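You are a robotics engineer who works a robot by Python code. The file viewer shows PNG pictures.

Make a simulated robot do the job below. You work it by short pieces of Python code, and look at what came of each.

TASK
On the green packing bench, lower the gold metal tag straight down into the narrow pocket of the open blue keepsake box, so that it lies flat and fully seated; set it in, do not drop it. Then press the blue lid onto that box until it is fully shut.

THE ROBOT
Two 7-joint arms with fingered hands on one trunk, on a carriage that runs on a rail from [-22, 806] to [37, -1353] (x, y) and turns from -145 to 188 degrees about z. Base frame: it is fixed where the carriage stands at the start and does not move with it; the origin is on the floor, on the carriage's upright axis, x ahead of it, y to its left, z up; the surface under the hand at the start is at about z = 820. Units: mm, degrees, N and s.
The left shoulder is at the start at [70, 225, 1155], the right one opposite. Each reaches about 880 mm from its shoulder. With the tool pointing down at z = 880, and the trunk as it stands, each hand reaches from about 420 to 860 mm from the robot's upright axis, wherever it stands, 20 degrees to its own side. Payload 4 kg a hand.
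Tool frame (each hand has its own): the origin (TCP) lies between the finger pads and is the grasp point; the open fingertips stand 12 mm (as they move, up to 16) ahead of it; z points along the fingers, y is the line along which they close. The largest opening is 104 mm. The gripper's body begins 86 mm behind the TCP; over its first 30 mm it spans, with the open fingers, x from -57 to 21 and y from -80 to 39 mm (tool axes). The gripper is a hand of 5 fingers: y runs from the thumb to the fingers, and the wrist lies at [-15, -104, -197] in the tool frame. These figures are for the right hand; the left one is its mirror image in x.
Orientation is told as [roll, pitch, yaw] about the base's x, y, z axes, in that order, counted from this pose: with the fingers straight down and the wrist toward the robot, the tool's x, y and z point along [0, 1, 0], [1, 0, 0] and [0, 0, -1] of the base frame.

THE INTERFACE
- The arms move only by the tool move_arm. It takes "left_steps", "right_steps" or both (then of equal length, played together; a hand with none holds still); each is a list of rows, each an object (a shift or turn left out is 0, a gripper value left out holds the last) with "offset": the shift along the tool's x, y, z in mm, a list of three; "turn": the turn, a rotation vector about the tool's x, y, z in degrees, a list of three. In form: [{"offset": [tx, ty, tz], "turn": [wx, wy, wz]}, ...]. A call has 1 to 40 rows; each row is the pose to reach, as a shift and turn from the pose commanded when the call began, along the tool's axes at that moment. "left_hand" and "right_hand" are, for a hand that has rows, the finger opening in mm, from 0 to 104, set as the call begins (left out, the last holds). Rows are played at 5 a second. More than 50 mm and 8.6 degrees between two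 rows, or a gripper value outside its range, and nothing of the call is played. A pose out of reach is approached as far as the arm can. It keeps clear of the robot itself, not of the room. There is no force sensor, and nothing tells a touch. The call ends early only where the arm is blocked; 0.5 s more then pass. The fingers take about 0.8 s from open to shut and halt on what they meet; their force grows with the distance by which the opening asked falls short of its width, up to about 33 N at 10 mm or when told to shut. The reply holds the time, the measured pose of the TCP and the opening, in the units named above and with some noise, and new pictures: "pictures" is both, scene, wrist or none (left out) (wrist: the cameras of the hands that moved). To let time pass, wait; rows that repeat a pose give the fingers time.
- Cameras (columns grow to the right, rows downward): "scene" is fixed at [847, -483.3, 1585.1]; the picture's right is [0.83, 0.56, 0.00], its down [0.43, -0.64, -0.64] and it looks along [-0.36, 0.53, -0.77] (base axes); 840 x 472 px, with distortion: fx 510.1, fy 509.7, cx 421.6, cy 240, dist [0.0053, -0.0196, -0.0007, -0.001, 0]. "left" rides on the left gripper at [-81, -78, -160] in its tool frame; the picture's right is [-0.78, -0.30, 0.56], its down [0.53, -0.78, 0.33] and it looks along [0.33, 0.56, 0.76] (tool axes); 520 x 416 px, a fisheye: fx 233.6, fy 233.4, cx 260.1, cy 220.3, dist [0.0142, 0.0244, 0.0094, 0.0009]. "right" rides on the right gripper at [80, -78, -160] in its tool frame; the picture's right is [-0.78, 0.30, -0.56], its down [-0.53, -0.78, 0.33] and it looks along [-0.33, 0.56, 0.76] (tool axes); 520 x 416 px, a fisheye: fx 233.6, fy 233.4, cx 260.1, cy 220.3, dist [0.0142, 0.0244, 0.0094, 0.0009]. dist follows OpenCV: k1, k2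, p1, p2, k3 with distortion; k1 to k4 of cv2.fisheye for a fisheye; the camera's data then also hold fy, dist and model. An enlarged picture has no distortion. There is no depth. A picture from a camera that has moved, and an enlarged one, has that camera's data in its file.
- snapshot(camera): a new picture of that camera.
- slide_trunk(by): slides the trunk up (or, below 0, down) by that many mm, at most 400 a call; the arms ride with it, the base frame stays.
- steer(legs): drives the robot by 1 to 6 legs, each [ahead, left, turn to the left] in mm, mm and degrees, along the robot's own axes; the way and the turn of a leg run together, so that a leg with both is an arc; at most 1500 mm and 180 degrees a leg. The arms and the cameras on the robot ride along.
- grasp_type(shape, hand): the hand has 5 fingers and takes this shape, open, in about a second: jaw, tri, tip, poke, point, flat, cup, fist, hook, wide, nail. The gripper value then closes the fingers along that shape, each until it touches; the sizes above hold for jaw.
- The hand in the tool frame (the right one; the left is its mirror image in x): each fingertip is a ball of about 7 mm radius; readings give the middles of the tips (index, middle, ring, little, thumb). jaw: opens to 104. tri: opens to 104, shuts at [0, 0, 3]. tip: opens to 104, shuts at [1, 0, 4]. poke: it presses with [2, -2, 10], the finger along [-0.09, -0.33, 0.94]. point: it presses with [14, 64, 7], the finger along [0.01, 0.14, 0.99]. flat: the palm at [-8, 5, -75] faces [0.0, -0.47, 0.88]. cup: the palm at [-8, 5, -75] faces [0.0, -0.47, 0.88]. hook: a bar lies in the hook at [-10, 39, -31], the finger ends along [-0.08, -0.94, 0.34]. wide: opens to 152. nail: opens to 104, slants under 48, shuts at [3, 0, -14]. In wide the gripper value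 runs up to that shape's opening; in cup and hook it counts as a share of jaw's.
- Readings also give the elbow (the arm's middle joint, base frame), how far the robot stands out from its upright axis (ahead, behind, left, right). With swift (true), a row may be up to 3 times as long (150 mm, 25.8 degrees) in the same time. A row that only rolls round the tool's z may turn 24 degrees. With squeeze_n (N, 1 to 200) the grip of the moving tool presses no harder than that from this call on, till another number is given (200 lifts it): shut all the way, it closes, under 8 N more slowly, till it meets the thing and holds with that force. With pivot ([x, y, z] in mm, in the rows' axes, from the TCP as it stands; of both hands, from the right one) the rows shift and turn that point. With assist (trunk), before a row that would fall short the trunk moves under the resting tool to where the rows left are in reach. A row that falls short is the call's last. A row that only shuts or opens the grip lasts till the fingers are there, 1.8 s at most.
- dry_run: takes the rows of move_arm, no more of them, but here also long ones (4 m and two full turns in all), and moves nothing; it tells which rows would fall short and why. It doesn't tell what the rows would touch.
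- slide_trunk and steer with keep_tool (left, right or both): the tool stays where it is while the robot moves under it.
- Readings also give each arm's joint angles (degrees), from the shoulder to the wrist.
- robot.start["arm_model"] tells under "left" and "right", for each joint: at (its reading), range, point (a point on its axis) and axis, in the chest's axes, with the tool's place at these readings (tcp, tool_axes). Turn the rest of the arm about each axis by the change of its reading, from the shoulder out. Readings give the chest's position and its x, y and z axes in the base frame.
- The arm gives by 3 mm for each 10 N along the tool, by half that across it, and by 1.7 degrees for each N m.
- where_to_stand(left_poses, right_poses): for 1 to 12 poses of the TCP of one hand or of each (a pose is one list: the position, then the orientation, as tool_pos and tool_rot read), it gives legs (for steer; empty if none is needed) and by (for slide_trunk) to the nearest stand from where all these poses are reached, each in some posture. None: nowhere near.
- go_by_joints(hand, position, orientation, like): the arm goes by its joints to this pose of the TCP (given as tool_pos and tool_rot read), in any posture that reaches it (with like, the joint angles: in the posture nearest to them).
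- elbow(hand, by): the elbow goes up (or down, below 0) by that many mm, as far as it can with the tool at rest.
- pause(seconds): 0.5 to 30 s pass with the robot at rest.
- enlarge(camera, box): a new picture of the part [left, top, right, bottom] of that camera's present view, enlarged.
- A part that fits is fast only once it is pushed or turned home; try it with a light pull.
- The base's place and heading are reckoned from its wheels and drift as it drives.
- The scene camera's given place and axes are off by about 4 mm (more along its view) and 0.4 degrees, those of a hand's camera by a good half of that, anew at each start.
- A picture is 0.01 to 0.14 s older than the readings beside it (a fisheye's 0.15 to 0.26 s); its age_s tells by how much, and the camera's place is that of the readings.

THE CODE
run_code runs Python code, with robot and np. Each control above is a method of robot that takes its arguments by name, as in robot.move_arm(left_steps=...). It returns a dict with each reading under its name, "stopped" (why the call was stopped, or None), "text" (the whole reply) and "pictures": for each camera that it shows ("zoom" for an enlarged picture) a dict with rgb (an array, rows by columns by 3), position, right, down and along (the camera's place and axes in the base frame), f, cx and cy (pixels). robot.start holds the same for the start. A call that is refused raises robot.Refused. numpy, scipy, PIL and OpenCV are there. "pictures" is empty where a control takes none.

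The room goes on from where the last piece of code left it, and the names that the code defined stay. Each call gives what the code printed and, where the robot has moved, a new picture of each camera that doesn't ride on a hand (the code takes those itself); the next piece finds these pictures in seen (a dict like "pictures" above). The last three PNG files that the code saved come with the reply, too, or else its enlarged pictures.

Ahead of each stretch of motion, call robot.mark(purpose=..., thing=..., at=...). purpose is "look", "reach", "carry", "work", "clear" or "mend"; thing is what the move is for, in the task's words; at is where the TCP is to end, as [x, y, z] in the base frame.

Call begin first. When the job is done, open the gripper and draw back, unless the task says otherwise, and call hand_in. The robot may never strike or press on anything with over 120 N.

Request:
begin()

```text
The code runs in /workdir/runs/start0.
time_s: 0.0
left_tool_pos: [561.4, 299.5, 1081.5]
left_tool_rot: [0.0, 0.0, 0.0]
left_width: 103.7
left_shape: jaw
left_fingertips: [[-5.9, 57.6, 2.8], [11.3, 59.1, 3.5], [28.0, 59.6, 0.4], [43.1, 56.7, -19.1], [0.7, -59.0, 1.8]]
left_joint angles: [59.5, 45.2, -23.1, 109.1, 52.2, -107.6, 31.2]
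left_elbow: [291.0, 459.7, 1048.3]
right_tool_pos: [591.3, -201.2, 1102.2]
right_tool_rot: [-0.1, 0.0, 0.0]
right_width: 103.5
right_shape: jaw
right_fingertips: [[6.4, 58.7, 4.2], [-10.3, 59.2, 3.7], [-27.7, 59.1, 0.1], [-43.2, 57.4, -18.2], [-0.2, -58.7, 2.0]]
right_joint angles: [88.3, 44.9, -62.3, 103.2, -116.0, 94.3, -129.2]
right_elbow: [324.2, -450.3, 1157.7]
trunk travel left (down, up): [-650.0, 290.0]
robot x, y, heading: [-1.0, 1.5, -0.2]
stands out: [668.0, 228.0, 1029.0, 1577.0]
chest position: [-0.5, -0.0, 1155.5]
chest axes: [[1.0, 0.0, 0.0], [0.0, 1.0, 0.0], [0.0, 0.0, 1.0]]
at 0 s; pictures: scene
```

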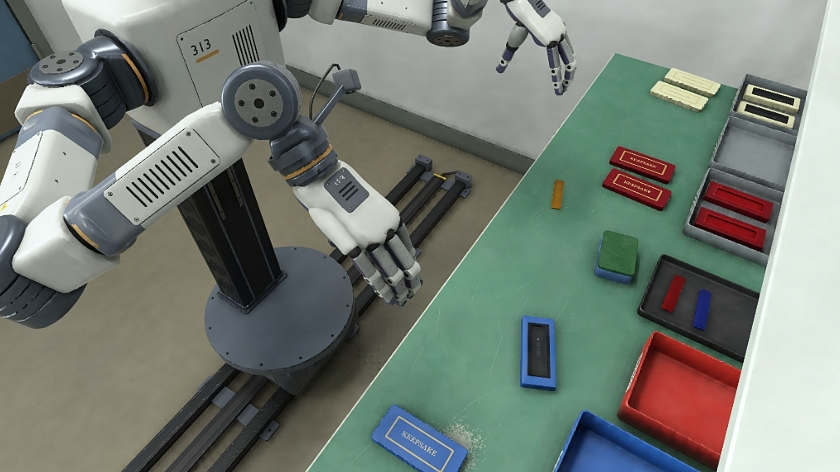

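```python
import numpy as np, cv2, json
from PIL import Image
print(robot.start.keys())
print({k:(v if k!='rgb' else v.shape) for k,v in robot.start['pictures']['scene'].items()})
print(robot.start['arm_model'])
def save(p,name,scale=1):
    im=Image.fromarray(p['rgb'].astype(np.uint8))
    if scale!=1: im=im.resize((int(im.width*scale),int(im.height*scale)),Image.LANCZOS)
    im.save(name)
def meta(p): return {k:(v if k!='rgb' else v.shape) for k,v in p.items()}
Z={}
for n,b in dict(tag=[510,165,610,225],box=[470,305,610,400],lid=[360,392,500,472]).items():
    r=robot.enlarge(camera='scene',box=b); Z[n]=r['pictures']['zoom']; print(meta(Z[n])); save(Z[n],n+'.png')
```

```text
dict_keys(['stopped', 'text', 'time_s', 'left_tool_pos', 'left_tool_rot', 'left_width', 'left_shape', 'left_fingertips', 'left_joint angles', 'left_elbow', 'right_tool_pos', 'right_tool_rot', 'right_width', 'right_shape', 'right_fingertips', 'right_joint angles', 'right_elbow', 'trunk travel left (down, up)', 'robot x, y, heading', 'stands out', 'chest position', 'chest axes', 'pictures', 'arm_model'])
{'position': array([ 847. , -483.3, 1585.1]), 'right': array([0.8306, 0.5569, 0.    ]), 'down': array([ 0.4261, -0.6355, -0.6438]), 'along': array([-0.3585,  0.5348, -0.7652]), 'f': 510.1, 'cx': 421.6, 'cy': 240.0, 'fy': 509.7, 'dist': array([ 0.0053, -0.0196, -0.0007, -0.001 ,  0.    ]), 'model': 'radial', 'age_s': 0.109, 'rgb': (472, 840, 3)}
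{'left': {'at': [59.48, 45.22, -23.12, 109.14, 52.21, -107.59, 31.22], 'range': [[-66.0, 170.0], [-23.0, 147.0], [-147.0, 147.0], [2.0, 144.0], [-164.0, 164.0], [-115.0, 115.0], [-172.0, 172.0]], 'point': [[70.0, 155.0, 0.0], [70.0, 225.0, 0.0], [131.9, 297.4, -36.5], [290.4, 460.8, -108.6], [354.6, 421.8, -36.1], [456.7, 314.3, 123.1], [489.8, 314.3, 79.2]], 'axis': [[0.0, -1.0, 0.0], [0.5078, 0.0, 0.8615], [-0.6067, -0.7099, 0.3577], [0.3629, -0.6477, -0.6699], [-0.4692, 0.494, -0.732], [-0.4138, -0.8552, -0.312], [-0.6019, -0.0001, 0.7986]], 'slides': [False, False, False, False, False, False, False], 'tcp': [561.1, 299.3, -74.1], 'tool_axes': [[-0.0002, 1.0, 0.0], [1.0, 0.0002, 0.0001], [0.0001, 0.0, -1.0]]}, 'right': {'at': [88.32, 44.89, -62.29, 103.22, -115.98, 94.29, -129.24], 'range': [[-66.0, 170.0], [-23.0, 147.0], [-147.0, 147.0], [2.0, 144.0], [-164.0, 164.0], [-115.0, 115.0], [-172.0, 172.0]], 'point': [[70.0, -155.0, 0.0], [70.0, -225.0, 0.0], [142.2, -297.0, -2.1], [323.5, -452.4, 1.9], [387.3, -384.2, 48.5], [487.2, -216.2, 144.1], [520.3, -216.2, 100.2]], 'axis': [[0.0, -1.0, 0.0], [-0.0293, 0.0, -0.9996], [0.7082, -0.7057, -0.0207], [-0.3021, -0.3295, 0.8945], [0.4593, 0.772, 0.4395], [-0.6186, 0.633, -0.4655], [0.6014, 0.0001, -0.799]], 'slides': [False, False, False, False, False, False, False], 'tcp': [591.5, -201.2, -53.1], 'tool_axes': [[0.0003, 1.0, 0.0004], [1.0, -0.0003, -0.0005], [-0.0005, 0.0004, -1.0]]}}
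{'position': array([ 847. , -483.3, 1585.1]), 'right': array([0.8306, 0.5569, 0.    ]), 'down': array([ 0.4261, -0.6355, -0.6438]), 'along': array([-0.3585,  0.5348, -0.7652]), 'f': 4030.9, 'cx': -674.2, 'cy': 592.7, 'age_s': 0.109, 'rgb': (475, 840, 3)}
{'position': array([ 847. , -483.3, 1585.1]), 'right': array([0.8306, 0.5569, 0.    ]), 'down': array([ 0.4261, -0.6355, -0.6438]), 'along': array([-0.3585,  0.5348, -0.7652]), 'f': 2540.3, 'cx': -170.3, 'cy': -324.2, 'age_s': 0.109, 'rgb': (475, 840, 3)}
{'position': array([ 847. , -483.3, 1585.1]), 'right': array([0.8306, 0.5569, 0.    ]), 'down': array([ 0.4261, -0.6355, -0.6438]), 'along': array([-0.3585,  0.5348, -0.7652]), 'f': 3013.8, 'cx': 369.6, 'cy': -898.8, 'age_s': 0.109, 'rgb': (475, 840, 3)}
at 0 s; pictures: tag.png, box.png, lid.png
```

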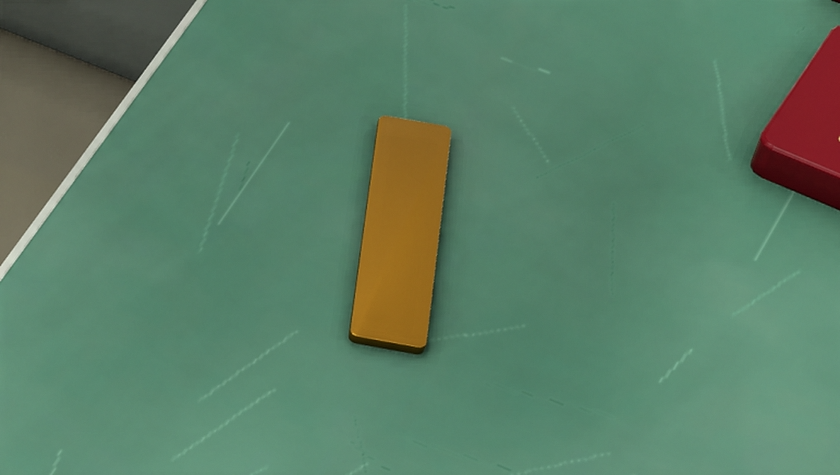

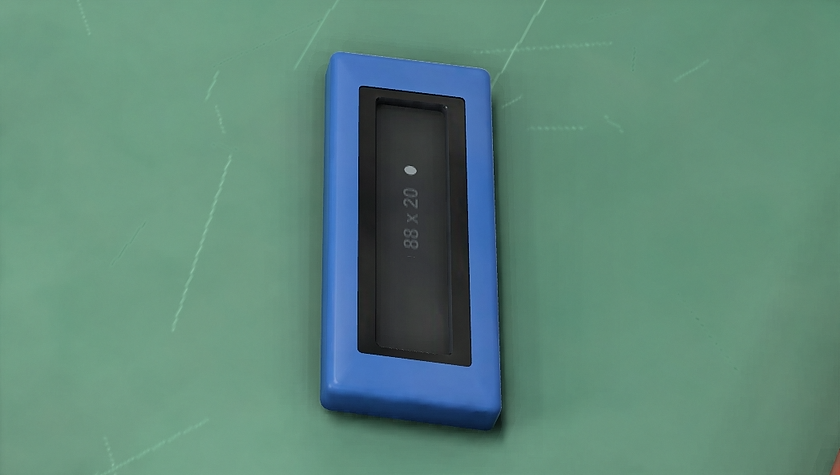

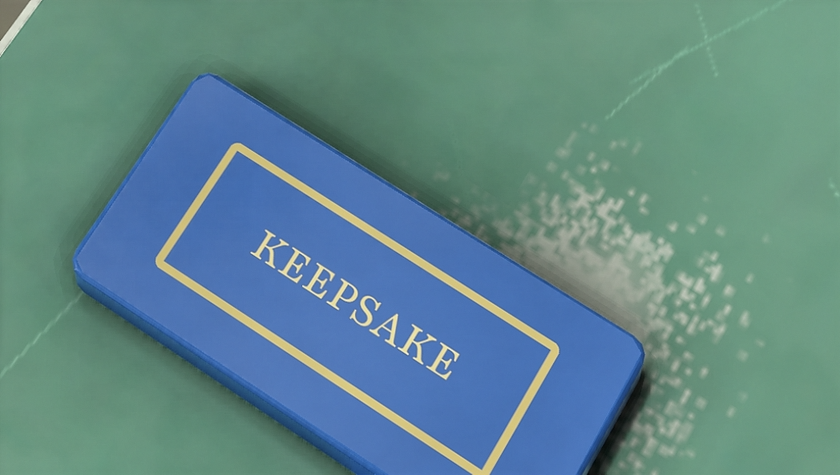

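```python
S={}
for c in ['left','right']:
    r=robot.snapshot(camera=c); print(r['pictures'].keys()); S[c]=r['pictures'][c]; print(meta(S[c])); save(S[c],c+'.png',2)
save(robot.start['pictures']['scene'],'scene.png',2)
```

```text
dict_keys(['left'])
{'position': array([ 483.1,  220.1, 1239. ]), 'right': array([-0.2956, -0.7766, -0.5562]), 'down': array([-0.777 ,  0.5342, -0.333 ]), 'along': array([ 0.5558,  0.3338, -0.7614]), 'f': 233.6, 'cx': 260.1, 'cy': 220.3, 'fy': 233.4, 'dist': array([0.0142, 0.0244, 0.0094, 0.0009]), 'model': 'fisheye', 'age_s': 0.228, 'rgb': (416, 520, 3)}
dict_keys(['right'])
{'position': array([ 513.3, -120.9, 1262.5]), 'right': array([ 0.2961, -0.7763,  0.5564]), 'down': array([-0.7769, -0.5347, -0.3326]), 'along': array([ 0.5558, -0.3338, -0.7614]), 'f': 233.6, 'cx': 260.1, 'cy': 220.3, 'fy': 233.4, 'dist': array([0.0142, 0.0244, 0.0094, 0.0009]), 'model': 'fisheye', 'age_s': 0.256, 'rgb': (416, 520, 3)}
at 0 s; pictures: left.png, right.png, scene.png
```

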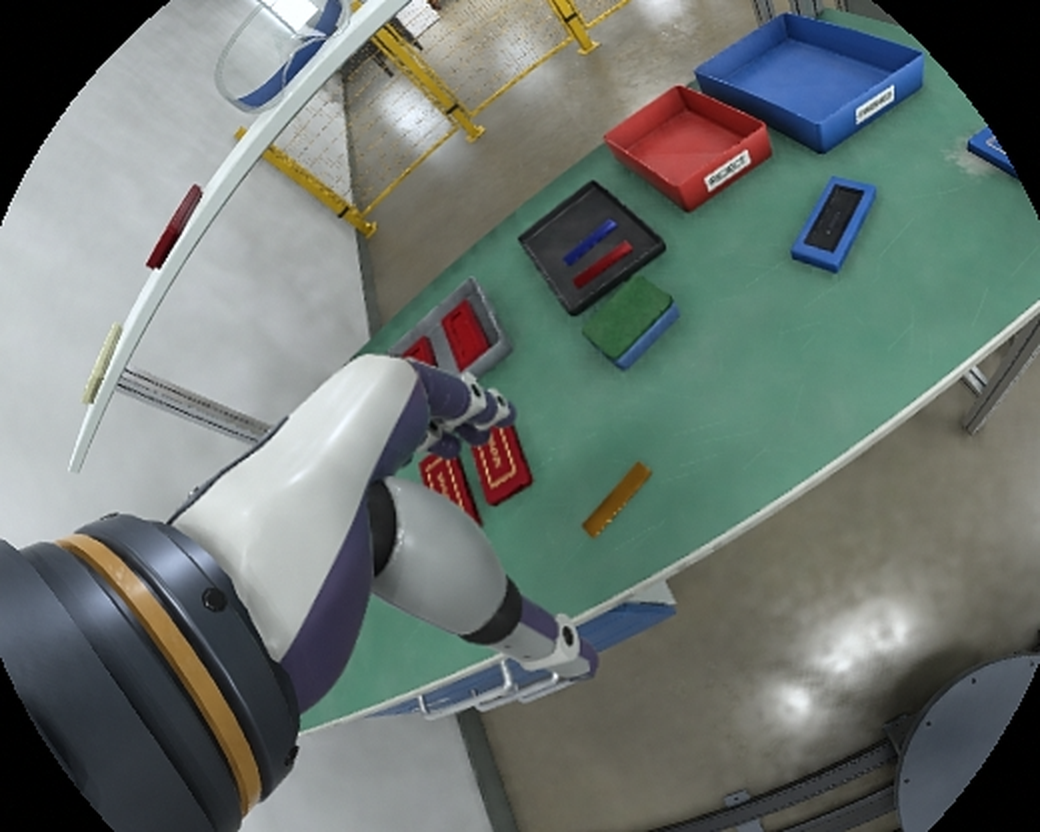

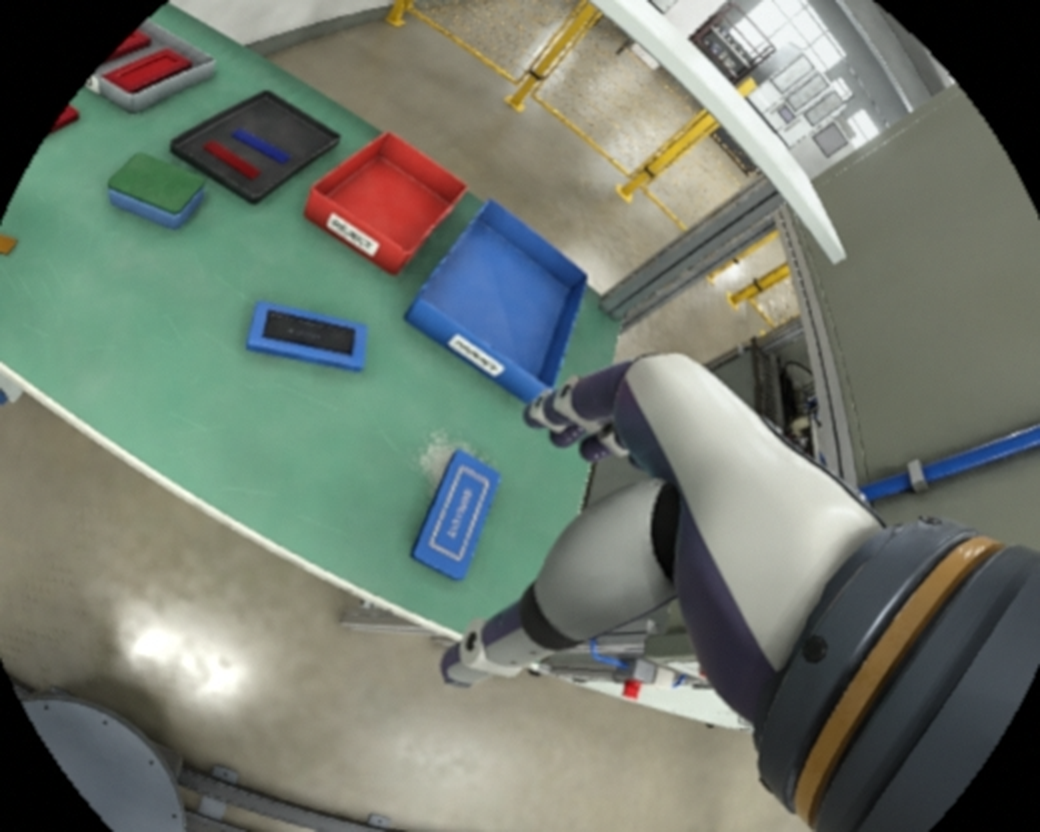

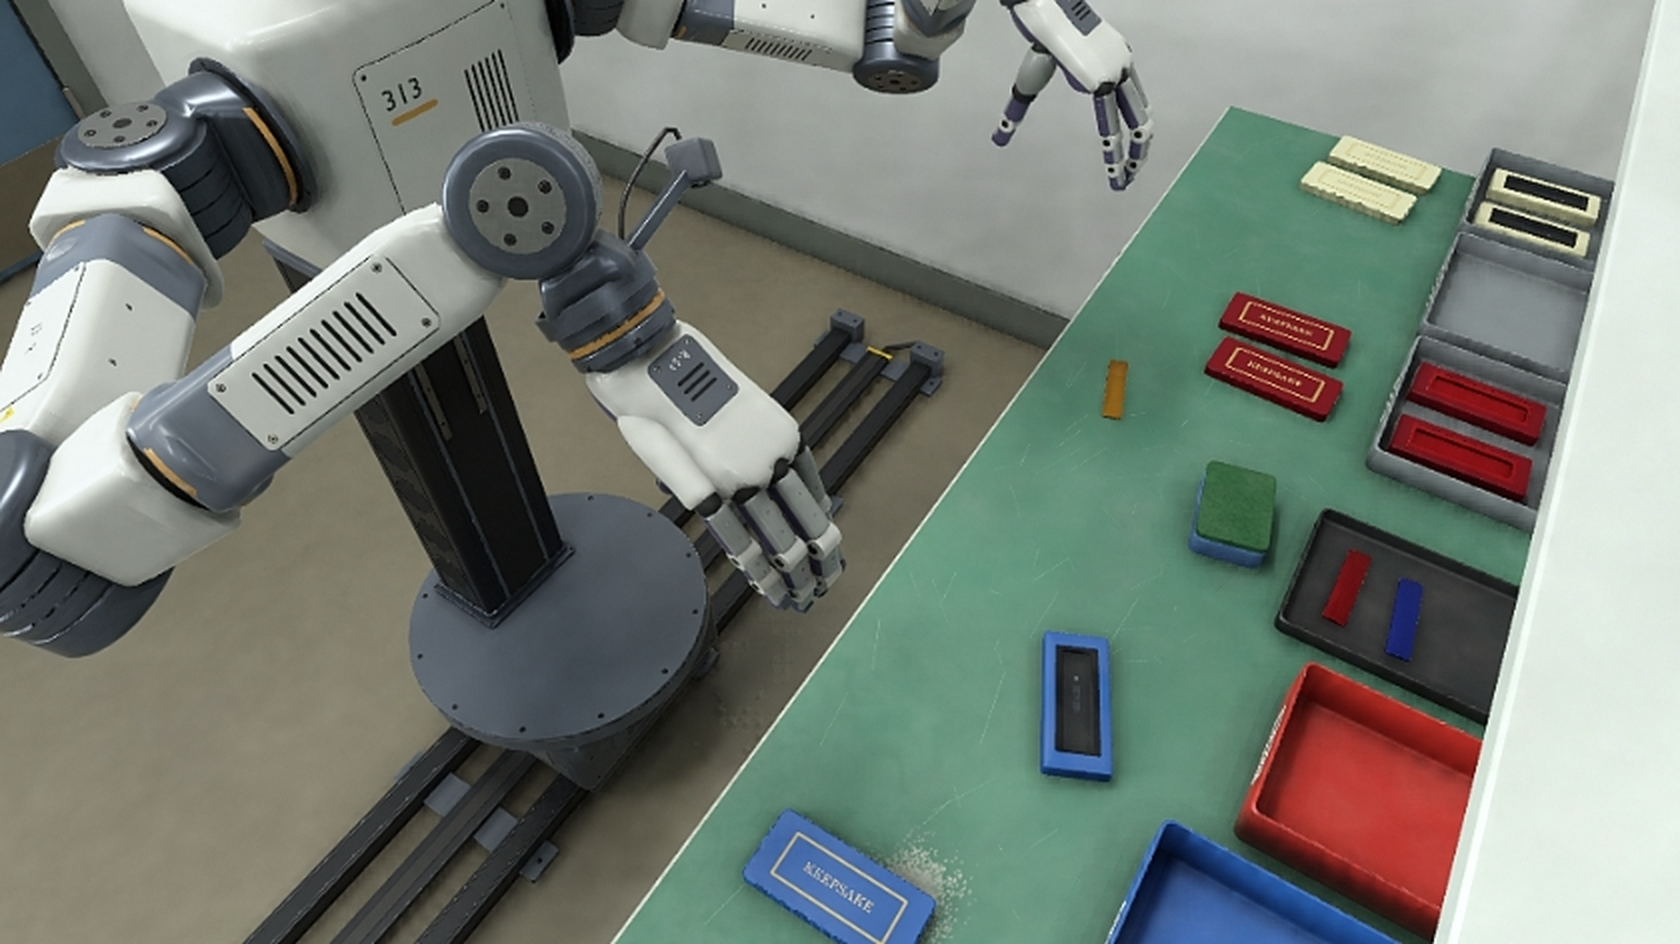

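```python
for n,c,b in [('Ltag','left',[278,222,338,277]),('Lbox','left',[385,80,450,143]),('Rbox','right',[115,138,193,198])]:
    r=robot.enlarge(camera=c,box=b); Z[n]=r['pictures']['zoom']; print(meta(Z[n])); save(Z[n],n+'.png',2)
```

```text
{'position': array([ 483.1,  220.1, 1239. ]), 'right': array([-0.2956, -0.7766, -0.5562]), 'down': array([-0.777 ,  0.5342, -0.333 ]), 'along': array([ 0.5558,  0.3338, -0.7614]), 'f': 1884.4, 'cx': -144.8, 'cy': 10.7, 'age_s': 0.228, 'rgb': (520, 520, 3)}
{'position': array([ 483.1,  220.1, 1239. ]), 'right': array([-0.2956, -0.7766, -0.5562]), 'down': array([-0.777 ,  0.5342, -0.333 ]), 'along': array([ 0.5558,  0.3338, -0.7614]), 'f': 928.0, 'cx': -567.0, 'cy': 837.4, 'age_s': 0.228, 'rgb': (520, 520, 3)}
{'position': array([ 513.3, -120.9, 1262.5]), 'right': array([ 0.2961, -0.7763,  0.5564]), 'down': array([-0.7769, -0.5347, -0.3326]), 'along': array([ 0.5558, -0.3338, -0.7614]), 'f': 1173.6, 'cx': 867.1, 'cy': 563.6, 'age_s': 0.256, 'rgb': (520, 520, 3)}
at 0 s; pictures: Ltag.png, Lbox.png, Rbox.png
```

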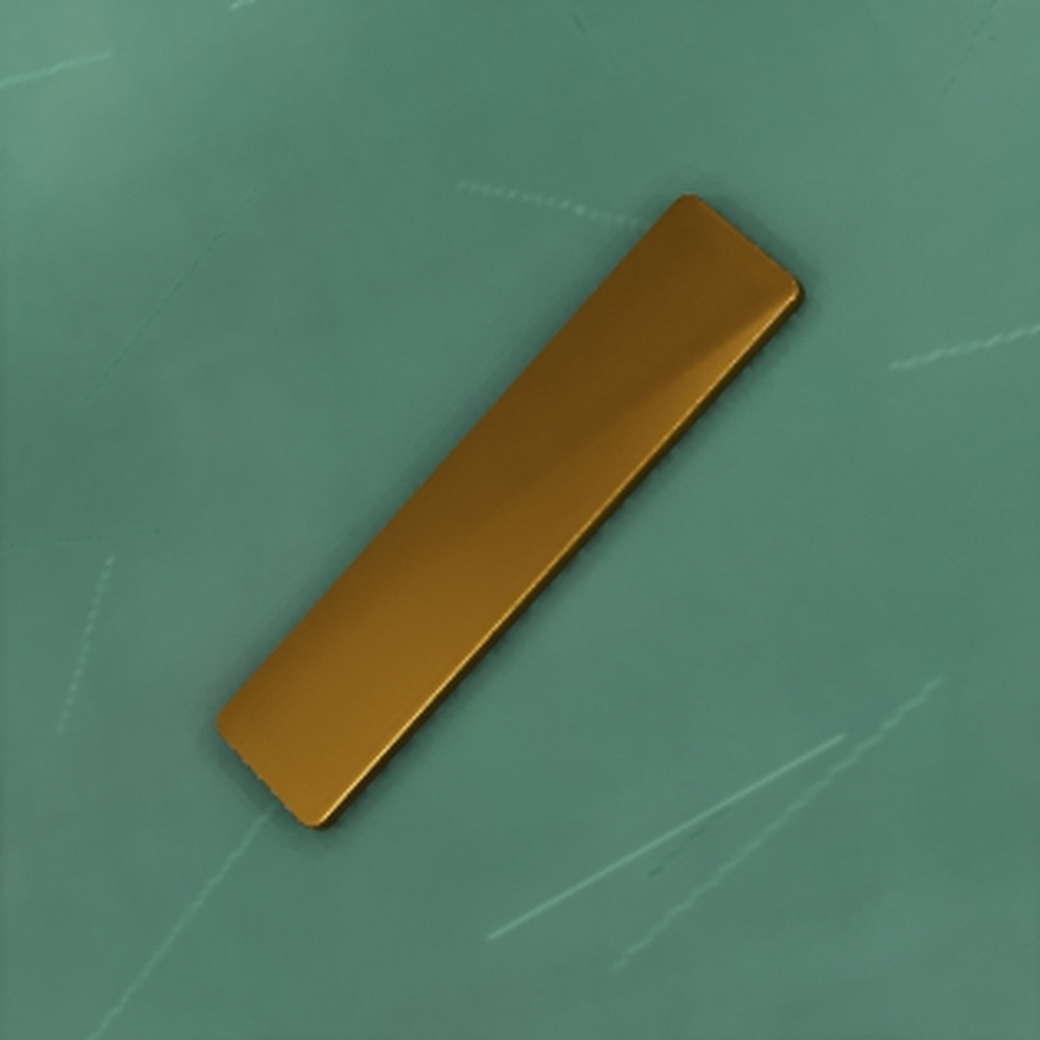

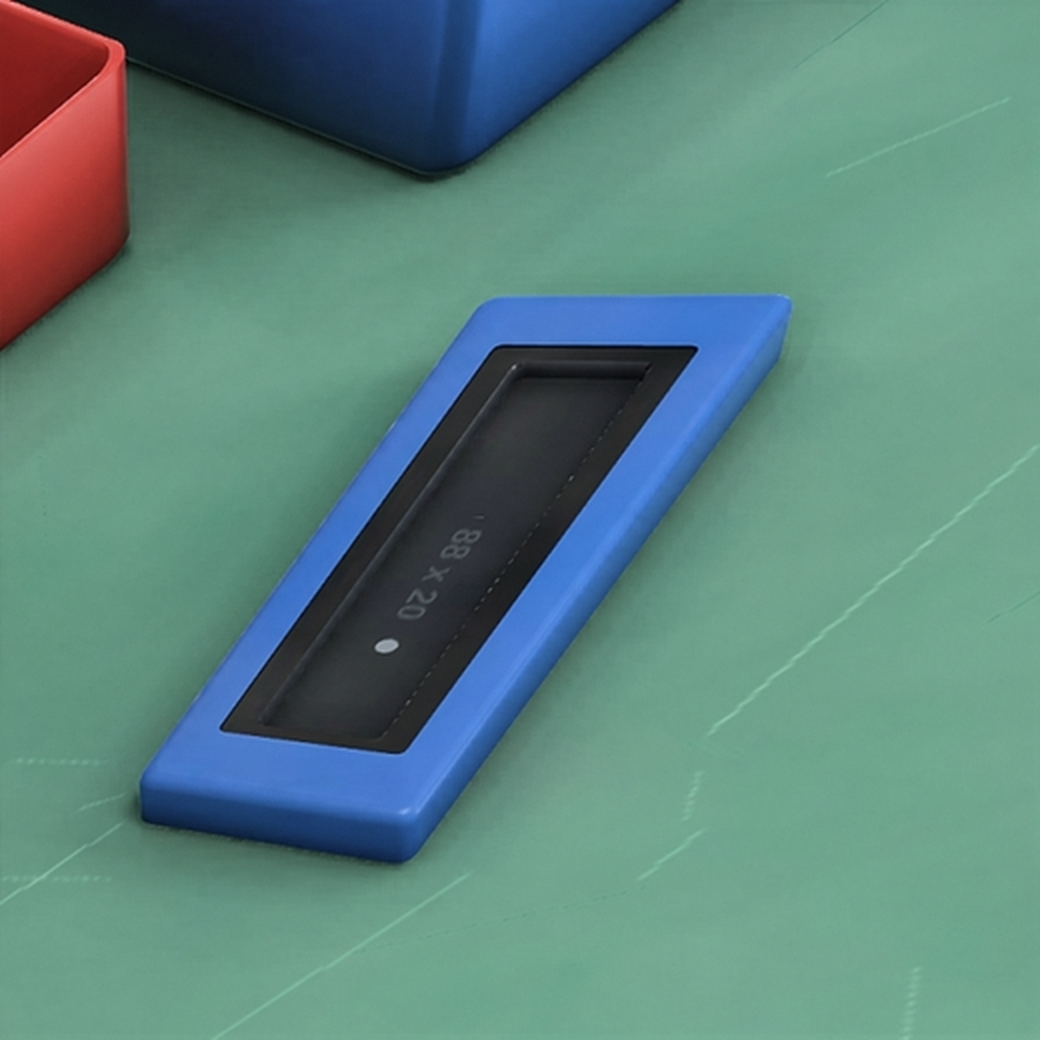

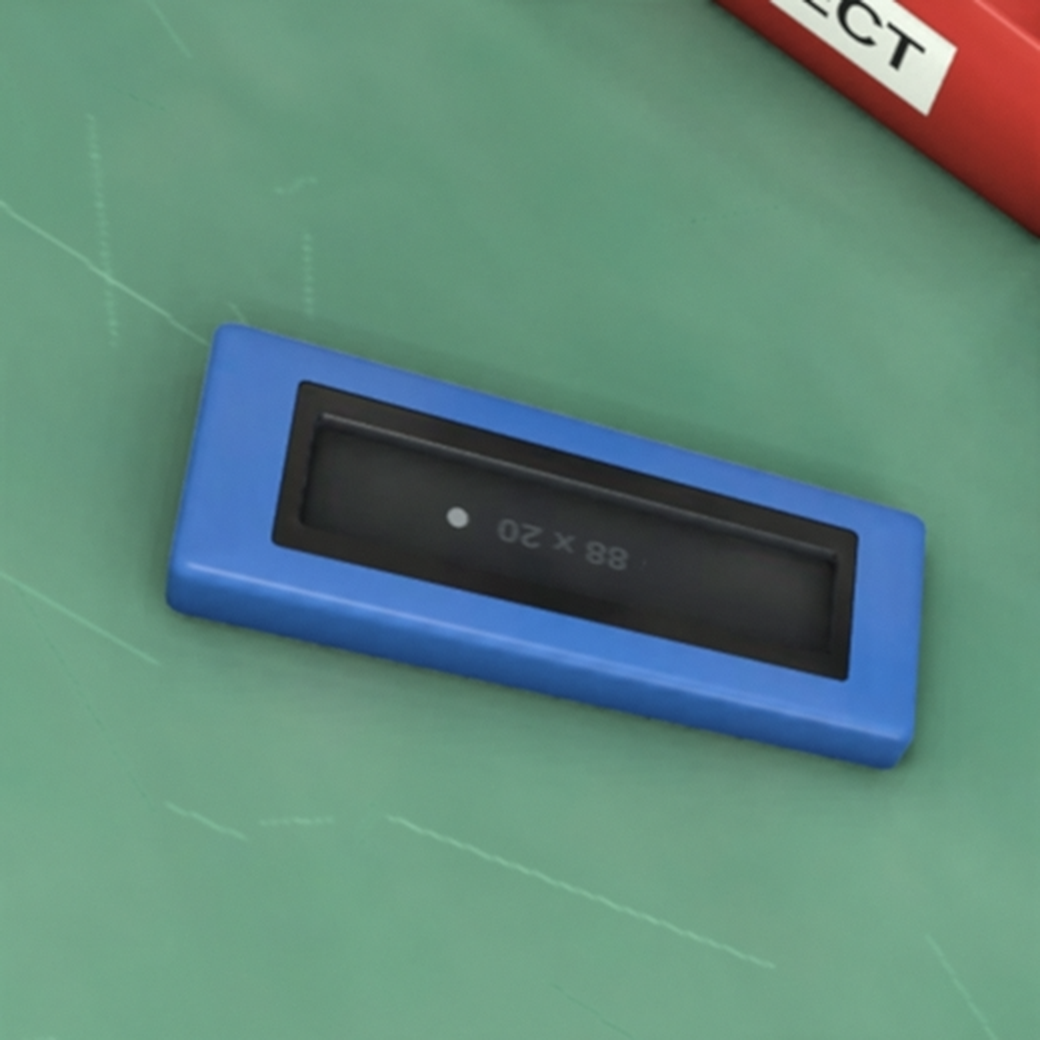

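```python
for n,c,b in [('Rlid','right',[190,218,266,294])]:
    r=robot.enlarge(camera=c,box=b); Z[n]=r['pictures']['zoom']; print(meta(Z[n])); save(Z[n],n+'.png',2)
r=robot.enlarge(camera='scene',box=[490,310,590,395]); Z['box2']=r['pictures']['zoom']; print(meta(Z['box2'])); save(Z['box2'],'box2.png',2)
def ray(p,u,v):
    if p.get('model')=='fisheye':
        K=np.array([[p['f'],0,p['cx']],[0,p['fy'],p['cy']],[0,0,1.]])
        x,y=cv2.fisheye.undistortPoints(np.array([[[u,v]]],float),K,np.array(p['dist'],float))[0,0]
    elif p.get('model')=='radial':
        K=np.array([[p['f'],0,p['cx']],[0,p['fy'],p['cy']],[0,0,1.]])
        x,y=cv2.undistortPoints(np.array([[[u,v]]],float),K,np.array(p['dist'],float))[0,0]
    else:
        x=(u-p['cx'])/p['f']; y=(v-p['cy'])/p['f']
    d=x*np.array(p['right'])+y*np.array(p['down'])+np.array(p['along'])
    return np.array(p['position'],float),d/np.linalg.norm(d)
def onz(p,u,v,z):
    o,d=ray(p,u,v); return o+d*(z-o[2])/d[2]
def tri(obs):
    A=np.zeros((3,3));b=np.zeros(3);R=[]
    for p,u,v in obs:
        o,d=ray(p,u,v);M=np.eye(3)-np.outer(d,d);A+=M;b+=M@o;R.append((o,M))
    x=np.linalg.solve(A,b)
    return x,[round(float(np.linalg.norm(M@(x-o))),2) for o,M in R]
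def proj(p,X):
    X=np.atleast_2d(X)-np.array(p['position'])
    Rm=np.array([p['right'],p['down'],p['along']])
    c=X@np.linalg.inv(Rm)
    if p.get('model')=='fisheye':
        K=np.array([[p['f'],0,p['cx']],[0,p['fy'],p['cy']],[0,0,1.]])
        return cv2.fisheye.projectPoints(c[None].astype(float),np.zeros(3),np.zeros(3),K,np.array(p['dist'],float))[0][0]
    if p.get('model')=='radial':
        K=np.array([[p['f'],0,p['cx']],[0,p['fy'],p['cy']],[0,0,1.]])
        return cv2.projectPoints(c.astype(float),np.zeros(3),np.zeros(3),K,np.array(p['dist'],float))[0][:,0]
    return np.c_[p['f']*c[:,0]/c[:,2]+p['cx'],p['f']*c[:,1]/c[:,2]+p['cy']]
np.set_printoptions(precision=2,suppress=True,linewidth=150)
h=lambda u,v:((u+.5)/2-.5,(v+.5)/2-.5)
# black insert corners
sc=[(359,85.5),(465,98),(471.5,367),(357.5,352)]
Lb=[(406,755),(218,729),(496,345),(699,346)]
Rb=[(271,544),(300,380),(858,531),(848,681)]
for s,l,r_ in zip(sc,Lb,Rb):
    print(tri([(Z['box'],*s),(Z['Lbox'],*h(*l)),(Z['Rbox'],*h(*r_))]), tri([(Z['Lbox'],*h(*l)),(Z['Rbox'],*h(*r_))]))
print('dot',tri([(Z['box'],410.5,170.5),(Z['Lbox'],*h(386,646)),(Z['Rbox'],*h(457.5,517))]),tri([(Z['Lbox'],*h(386,646)),(Z['Rbox'],*h(457.5,517))]))
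st=[(378,115),(452,127),(427,348),(349,338)]
Lt=[(315,832),(211,722),(689,189),(803,287)]
for s,l in zip(st,Lt): print(tri([(Z['tag'],*s),(Z['Ltag'],*h(*l))]))
```

```text
{'position': array([ 513.3, -120.9, 1262.5]), 'right': array([ 0.2961, -0.7763,  0.5564]), 'down': array([-0.7769, -0.5347, -0.3326]), 'along': array([ 0.5558, -0.3338, -0.7614]), 'f': 1503.5, 'cx': 480.3, 'cy': 14.9, 'age_s': 0.256, 'rgb': (520, 520, 3)}
{'position': array([ 847. , -483.3, 1585.1]), 'right': array([0.8306, 0.5569, 0.    ]), 'down': array([ 0.4261, -0.6355, -0.6438]), 'along': array([-0.3585,  0.5348, -0.7652]), 'f': 2838.4, 'cx': -239.6, 'cy': -389.9, 'age_s': 0.109, 'rgb': (475, 840, 3)}
(array([748.97,  -3.36, 831.  ]), [4.92, 2.94, 2.07]) (array([751.04,  -1.68, 831.14]), [0.35, 0.35])
(array([781.23,  12.31, 831.42]), [5.08, 3.38, 1.78]) (array([783.63,  14.01, 831.31]), [0.68, 0.68])
(array([824.49, -76.73, 831.22]), [4.97, 3.35, 1.82]) (array([828.19, -75.78, 829.58]), [0.31, 0.31])
(array([792.49, -92.37, 831.07]), [4.98, 3.51, 1.68]) (array([796.25, -91.62, 829.07]), [0.46, 0.46])
dot (array([777.64, -20.67, 826.66]), [5.13, 3.36, 1.84]) (array([780.34, -19.12, 826.13]), [0.55, 0.55])
(array([635.32, 364.88, 816.58]), [4.97, 4.97])
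(array([654.18, 371.69, 816.76]), [4.87, 4.87])
(array([683.04, 288.73, 816.89]), [4.4, 4.4])
(array([664.64, 282.39, 815.58]), [5.0, 5.0])
at 0 s; pictures: Rlid.png, box2.png
```

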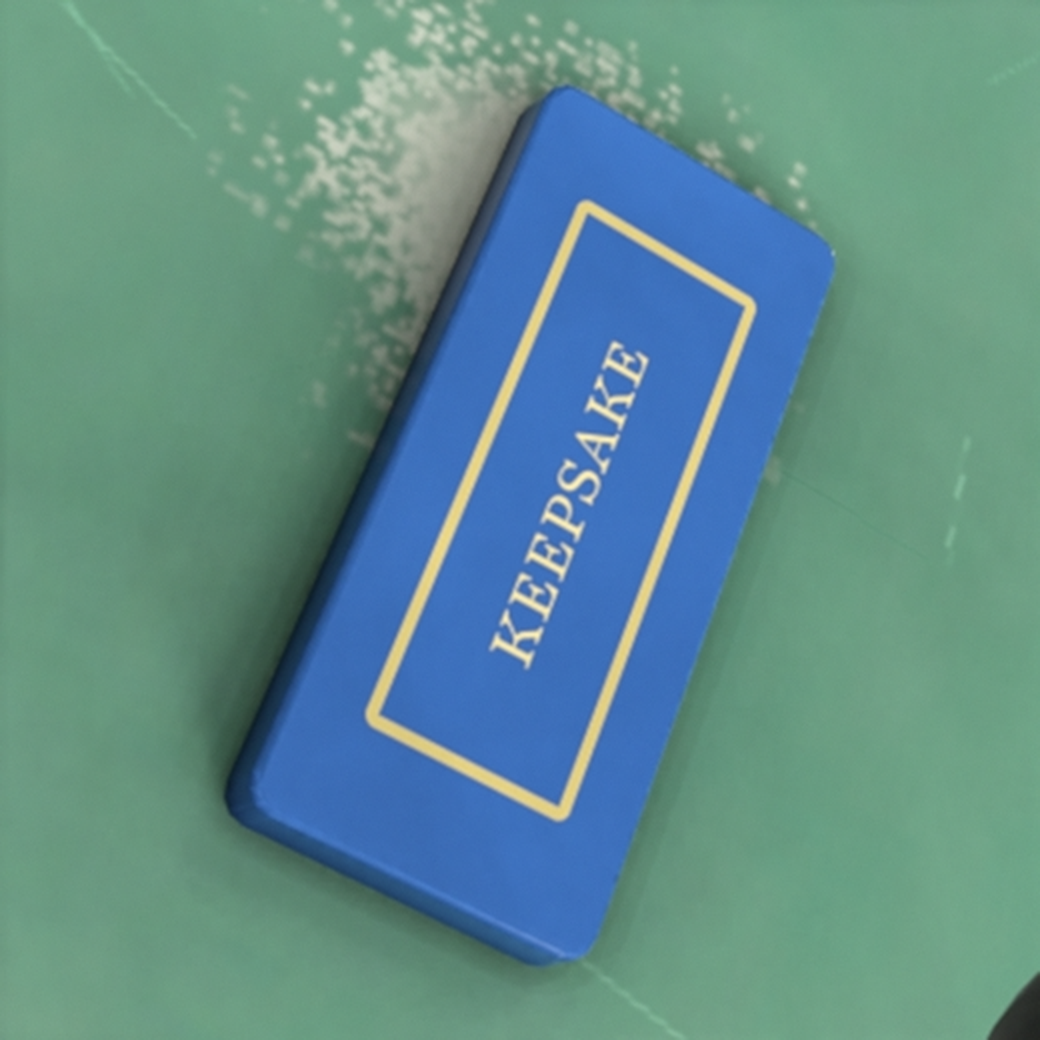

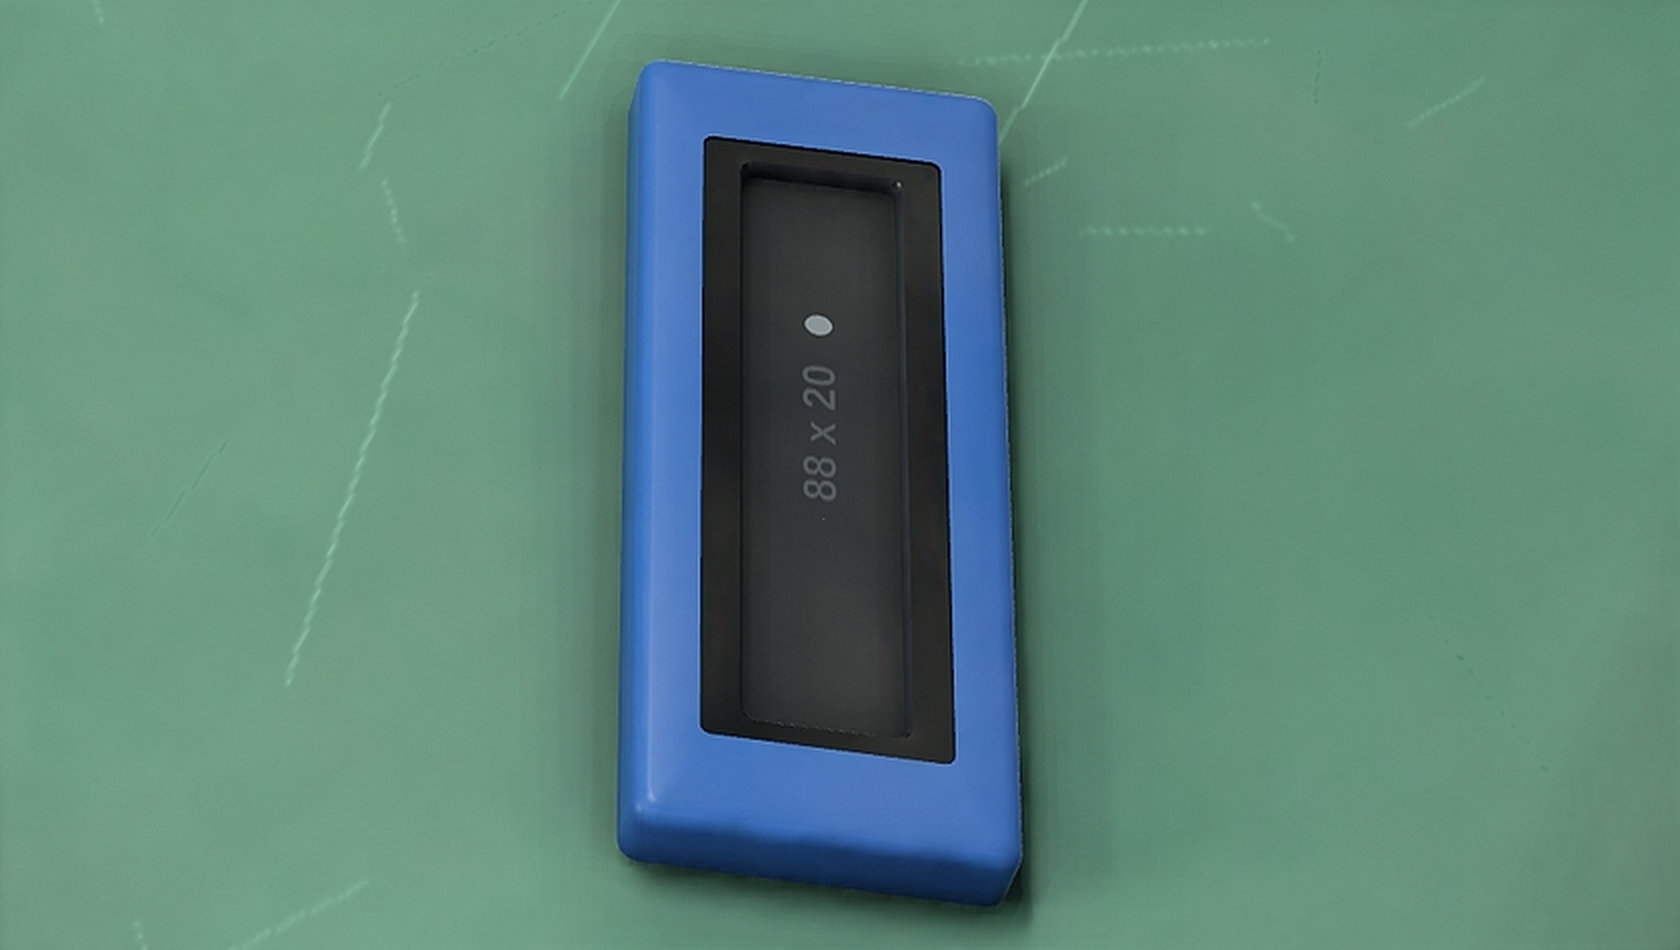

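```python
from scipy.optimize import least_squares
from scipy.spatial.transform import Rotation as Rot
for k in Z: Z[k]['cam']='left' if k[0]=='L' else 'right' if k[0]=='R' else 'scene'
def camR(p):
    M=np.array([p['right'],p['down'],p['along']],float).T
    u,s,vt=np.linalg.svd(M); return u@vt
def corr(p,c):
    q=dict(p);R=camR(p);R2=R@Rot.from_rotvec(np.radians(c[3:6])).as_matrix()
    q['position']=np.array(p['position'])+R@c[:3];q['right'],q['down'],q['along']=R2.T
    return q
OBS={}
for i,(s,l,r_) in enumerate(zip(sc,Lb,Rb)): OBS['ins%d'%i]=[('box',*s),('Lbox',*h(*l)),('Rbox',*h(*r_))]
OBS['dot']=[('box',410.5,170.5),('Lbox',*h(386,646)),('Rbox',*h(457.5,517))]
for i,(s,l) in enumerate(zip(st,Lt)): OBS['tag%d'%i]=[('tag',*s),('Ltag',*h(*l))]
OBS['t0']=[('tag',290,122),('Ltag',*h(488,939))]
OBS['t1']=[('tag',218,224),('Ltag',*h(845,735))]
OBS['t2']=[('tag',526,325),('Ltag',*h(458,185))]
OBS['t3']=[('tag',298,331),('Ltag',*h(890,367))]
OBS['t4']=[('tag',549,163),('Ltag',*h(110,558))]
OBS['t5']=[('box',231,155),('Lbox',*h(712,732)),('Rbox',*h(388,817))]
OBS['t6']=[('box',172,332),('Rbox',*h(773,966))]
OBS['t7']=[('box',294,69),('Lbox',*h(472,873)),('Rbox',*h(159,663))]
OBS['t8']=[('box',611,43),('Rbox',*h(92,116))]
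OBS['lid0']=[('lid',237,147),('Rlid',*h(372,716))]
OBS['lid1']=[('lid',160,263),('Rlid',*h(562,815))]
OBS['lid2']=[('lid',555,349),('Rlid',*h(585,206))]
names=list(OBS); cams=['scene','left','right']
X0=np.array([tri([(Z[a],u,v) for a,u,v in OBS[n]])[0] for n in names])
def res(x):
    C={c:x[6*i:6*i+6] for i,c in enumerate(cams)}; zt=x[18]; P=x[19:].reshape(-1,3); r=[]
    Q={k:corr(Z[k],C[Z[k]['cam']]) for k in Z}
    for n,X in zip(names,P):
        for a,u,v in OBS[n]: r+=list((proj(Q[a],X)[0]-[u,v])/(2.0 if n[0]=='t' and n[1]!='a' else 1.0))
        if n[0]=='t' and n[1]!='a': r.append((X[2]-zt)/0.1)
    D=dict(zip(names,P))
    for i in range(1,4): r+=[(D['ins%d'%i][2]-D['ins0'][2])/.1,(D['tag%d'%i][2]-D['tag0'][2])/.1]
    for i in range(1,3): r+=[(D['lid%d'%i][2]-D['lid0'][2])/.1]
    r+=list(C['scene']/[3,3,5,.3,.3,.3])+list(C['left']/[1.6,1.6,2.5,.17,.17,.17])+list(C['right']/[1.6,1.6,2.5,.17,.17,.17])
    return np.array(r)
sol=least_squares(res,np.r_[np.zeros(18),815,X0.ravel()],loss='soft_l1')
print(sol.cost,sol.x[:18].reshape(3,6),sol.x[18])
D=dict(zip(names,sol.x[19:].reshape(-1,3)))
for n in names: print(n,D[n])
CC={c:sol.x[6*i:6*i+6] for i,c in enumerate(cams)}
def ortho(p,c,yaw,z,w=150,hh=80,s=8):
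    a=np.radians(yaw);e1=np.array([np.cos(a),np.sin(a),0]);e2=np.array([np.sin(a),-np.cos(a),0])
    U,V=np.meshgrid((np.arange(int(w*s))+.5)/s-w/2,(np.arange(int(hh*s))+.5)/s-hh/2)
    X=np.array([c[0],c[1],z])+U[...,None]*e1+V[...,None]*e2
    uv=proj(p,X.reshape(-1,3)).reshape(*U.shape,2).astype(np.float32)
    return cv2.remap(p['rgb'].astype(np.uint8),uv[...,0],uv[...,1],cv2.INTER_CUBIC)
def rect(D,n):
    P=np.array([D[n+str(i)] for i in range(4)]);c=P.mean(0)
    l=(P[0]+P[1]-P[2]-P[3])/2;w=(P[1]+P[2]-P[0]-P[3])/2
    return c,np.linalg.norm(l),np.linalg.norm(w),np.degrees(np.arctan2(l[1],l[0])),np.degrees(np.arctan2(w[1],w[0]))
print(rect(D,'ins'));print(rect(D,'tag'))
c=rect(D,'ins')
ims=[ortho(corr(Z[k],CC[Z[k]['cam']]),c[0],c[3],c[0][2],w=150,hh=70,s=7) for k in ['box2','Lbox','Rbox']]
im=np.vstack(ims); im=(255*(im/255.)**0.6).astype(np.uint8)
Image.fromarray(im).save('o.png')
```

```text
10.185046402867496 [[ 1.08 -1.61 -5.24  0.17  0.2  -0.02]
 [ 0.42  0.07 -2.7   0.08  0.11  0.03]
 [-0.65 -0.19  2.86  0.05 -0.03 -0.02]] 819.7074461522691
ins0 [748.8   -3.35 834.56]
ins1 [781.11  12.28 834.57]
ins2 [824.08 -76.51 834.55]
ins3 [791.99 -91.97 834.56]
dot [777.36 -20.61 830.14]
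tag0 [636.36 364.91 822.26]
tag1 [655.23 371.78 822.26]
tag2 [683.81 288.94 822.27]
tag3 [665.17 282.33 822.24]
t0 [616.17 351.48 819.7 ]
t1 [617.28 303.38 819.71]
t2 [701.83 314.29 819.71]
t3 [652.43 278.74 819.71]
t4 [682.5  376.56 819.7 ]
t5 [722.53 -43.36 819.71]
t6 [ 737.25 -111.5   819.71]
t7 [724.98  -0.33 819.71]
t8 [813.49  71.65 819.71]
lid0 [ 660.22 -258.39  831.45]
lid1 [ 661.07 -292.9   831.45]
lid2 [ 753.64 -255.92  831.45]
(array([786.5 , -39.89, 834.56]), np.float64(98.60846763486319), np.float64(35.75736022692083), np.float64(115.90279973444103), np.float64(25.763205115787038))
(array([660.14, 326.99, 822.26]), np.float64(87.54204763573571), np.float64(19.928209574498517), np.float64(109.13149169420234), np.float64(19.75839159207899))
at 0 s; pictures: o.png
```

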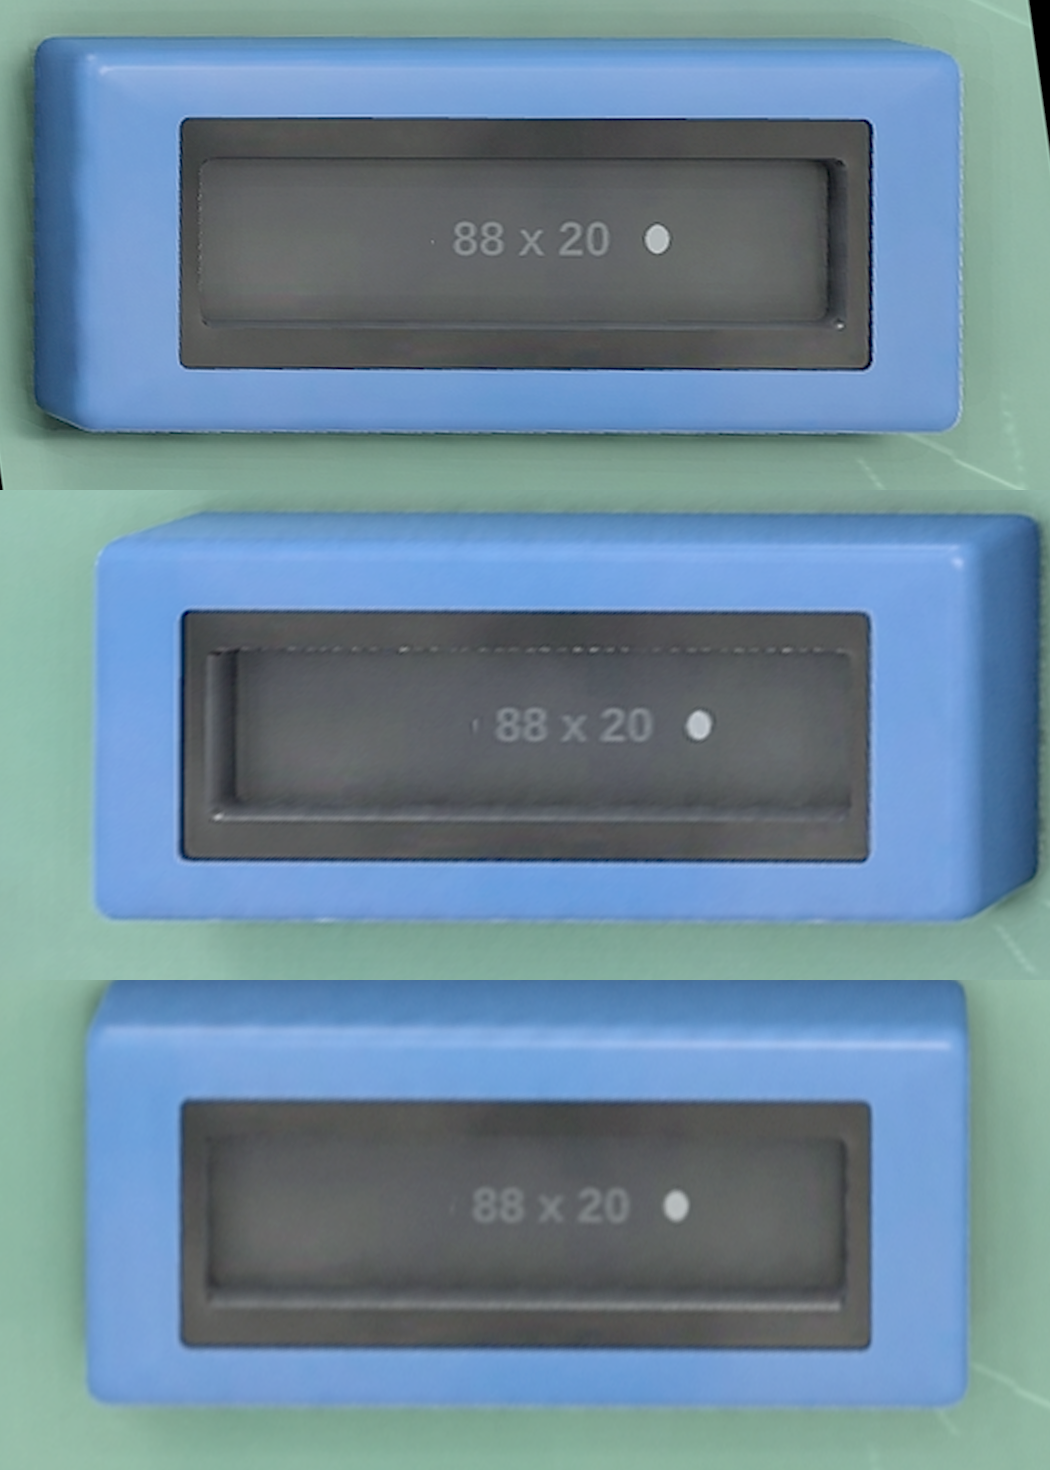

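```python
R0=np.array([[0,1,0],[1,0,0],[0,0,-1.]])
def RM(rpy): return Rot.from_euler('xyz',rpy,degrees=True).as_matrix()@R0
def RPY(R): return Rot.from_matrix(R@R0.T).as_euler('xyz',degrees=True)
def show(r): print(r['text'])
for nm,kw in dict(Ltag=dict(left_poses=[[660,327,815,0,0,19.3],[660,327,900,0,0,19.3]]),
                  Lbox=dict(left_poses=[[786,-40,825,0,0,25.9],[786,-40,900,0,0,25.9]]),
                  Lboth=dict(left_poses=[[660,327,815,0,0,19.3],[660,327,900,0,0,19.3],[786,-40,825,0,0,25.9],[786,-40,900,0,0,25.9]]),
                  Rlid=dict(right_poses=[[707,-274,830,0,0,91.5],[707,-274,900,0,0,91.5]]),
                  Rboth=dict(right_poses=[[707,-274,830,0,0,91.5],[707,-274,900,0,0,91.5],[786,-40,830,0,0,25.9],[786,-40,900,0,0,25.9]]),
                  All=dict(left_poses=[[660,327,815,0,0,19.3],[660,327,900,0,0,19.3],[786,-40,825,0,0,25.9],[786,-40,900,0,0,25.9]],right_poses=[[707,-274,830,0,0,91.5],[707,-274,900,0,0,91.5],[786,-40,830,0,0,25.9],[786,-40,900,0,0,25.9]]),
                  BoxBoth=dict(left_poses=[[786,-40,825,0,0,25.9],[786,-40,900,0,0,25.9]],right_poses=[[707,-274,830,0,0,91.5],[707,-274,900,0,0,91.5],[786,-40,830,0,0,25.9],[786,-40,900,0,0,25.9]])).items():
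    try:
        r=robot.where_to_stand(**kw); print(nm,r['text'])
    except Exception as e: print(nm,e)
# shelf edge: intersect the two view planes
def plane(p,a,b):
    o,d1=ray(p,*a);_,d2=ray(p,*b);n=np.cross(d1,d2);return n/np.linalg.norm(n),o
n1,o1=plane(robot.start['pictures']['scene'],(808,0),(717,471))
n2,o2=plane(S['left'],(40,235),(200,5))
for y in (-300,0,300):
    print(np.linalg.solve(np.array([n1,n2,[0,1,0]]),[n1@o1,n2@o2,y]))
sp=corr(robot.start['pictures']['scene'],CC['scene'])
for n,uv,z in [('edge',(307,471),820),('edge',(615,54),820),('sponge',(597,265),850),('sponge',(634,276),850),('sponge',(603,231),850),('sponge',(637,238),850),('redbin',(619,415),820),('redbin',(655,332),865),('bluebin',(584,411),875),('redlid',(603,184),830),('redlid',(663,208),830)]:
    print(n,onz(sp,*uv,z))
```

```text
Ltag legs: []
by: 0.0
Lbox legs: [[2.6, -95.5, 0.0], [0.0, 0.0, -30.0]]
by: -100.0
Lboth legs: [[2.6, -95.5, 0.0], [0.0, 0.0, -30.0]]
by: -100.0
Rlid legs: [[4.7, -170.5, 0.0], [0.0, 0.0, 60.0]]
by: 0.0
Rboth legs: [[4.7, -170.5, 0.0], [0.0, 0.0, 60.0]]
by: 0.0
All legs: None
by: None
BoxBoth legs: None
by: None
[ 965.28 -300.   1198.3 ]
[ 945.89    0.   1200.08]
[ 926.51  300.   1201.86]
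edge [ 593.51 -392.16  820.  ]
edge [561.79 950.2  820.  ]
sponge [802.7  166.71 850.  ]
sponge [867.34 180.02 850.  ]
sponge [781.69 252.25 850.  ]
sponge [842.32 271.44 850.  ]
redbin [936.63 -65.17 820.  ]
redbin [932.6   75.39 865.  ]
bluebin [ 886.47 -117.34  875.  ]
redlid [730.74 401.63 830.  ]
redlid [860.19 402.17 830.  ]
at 0 s; pictures: scene
```

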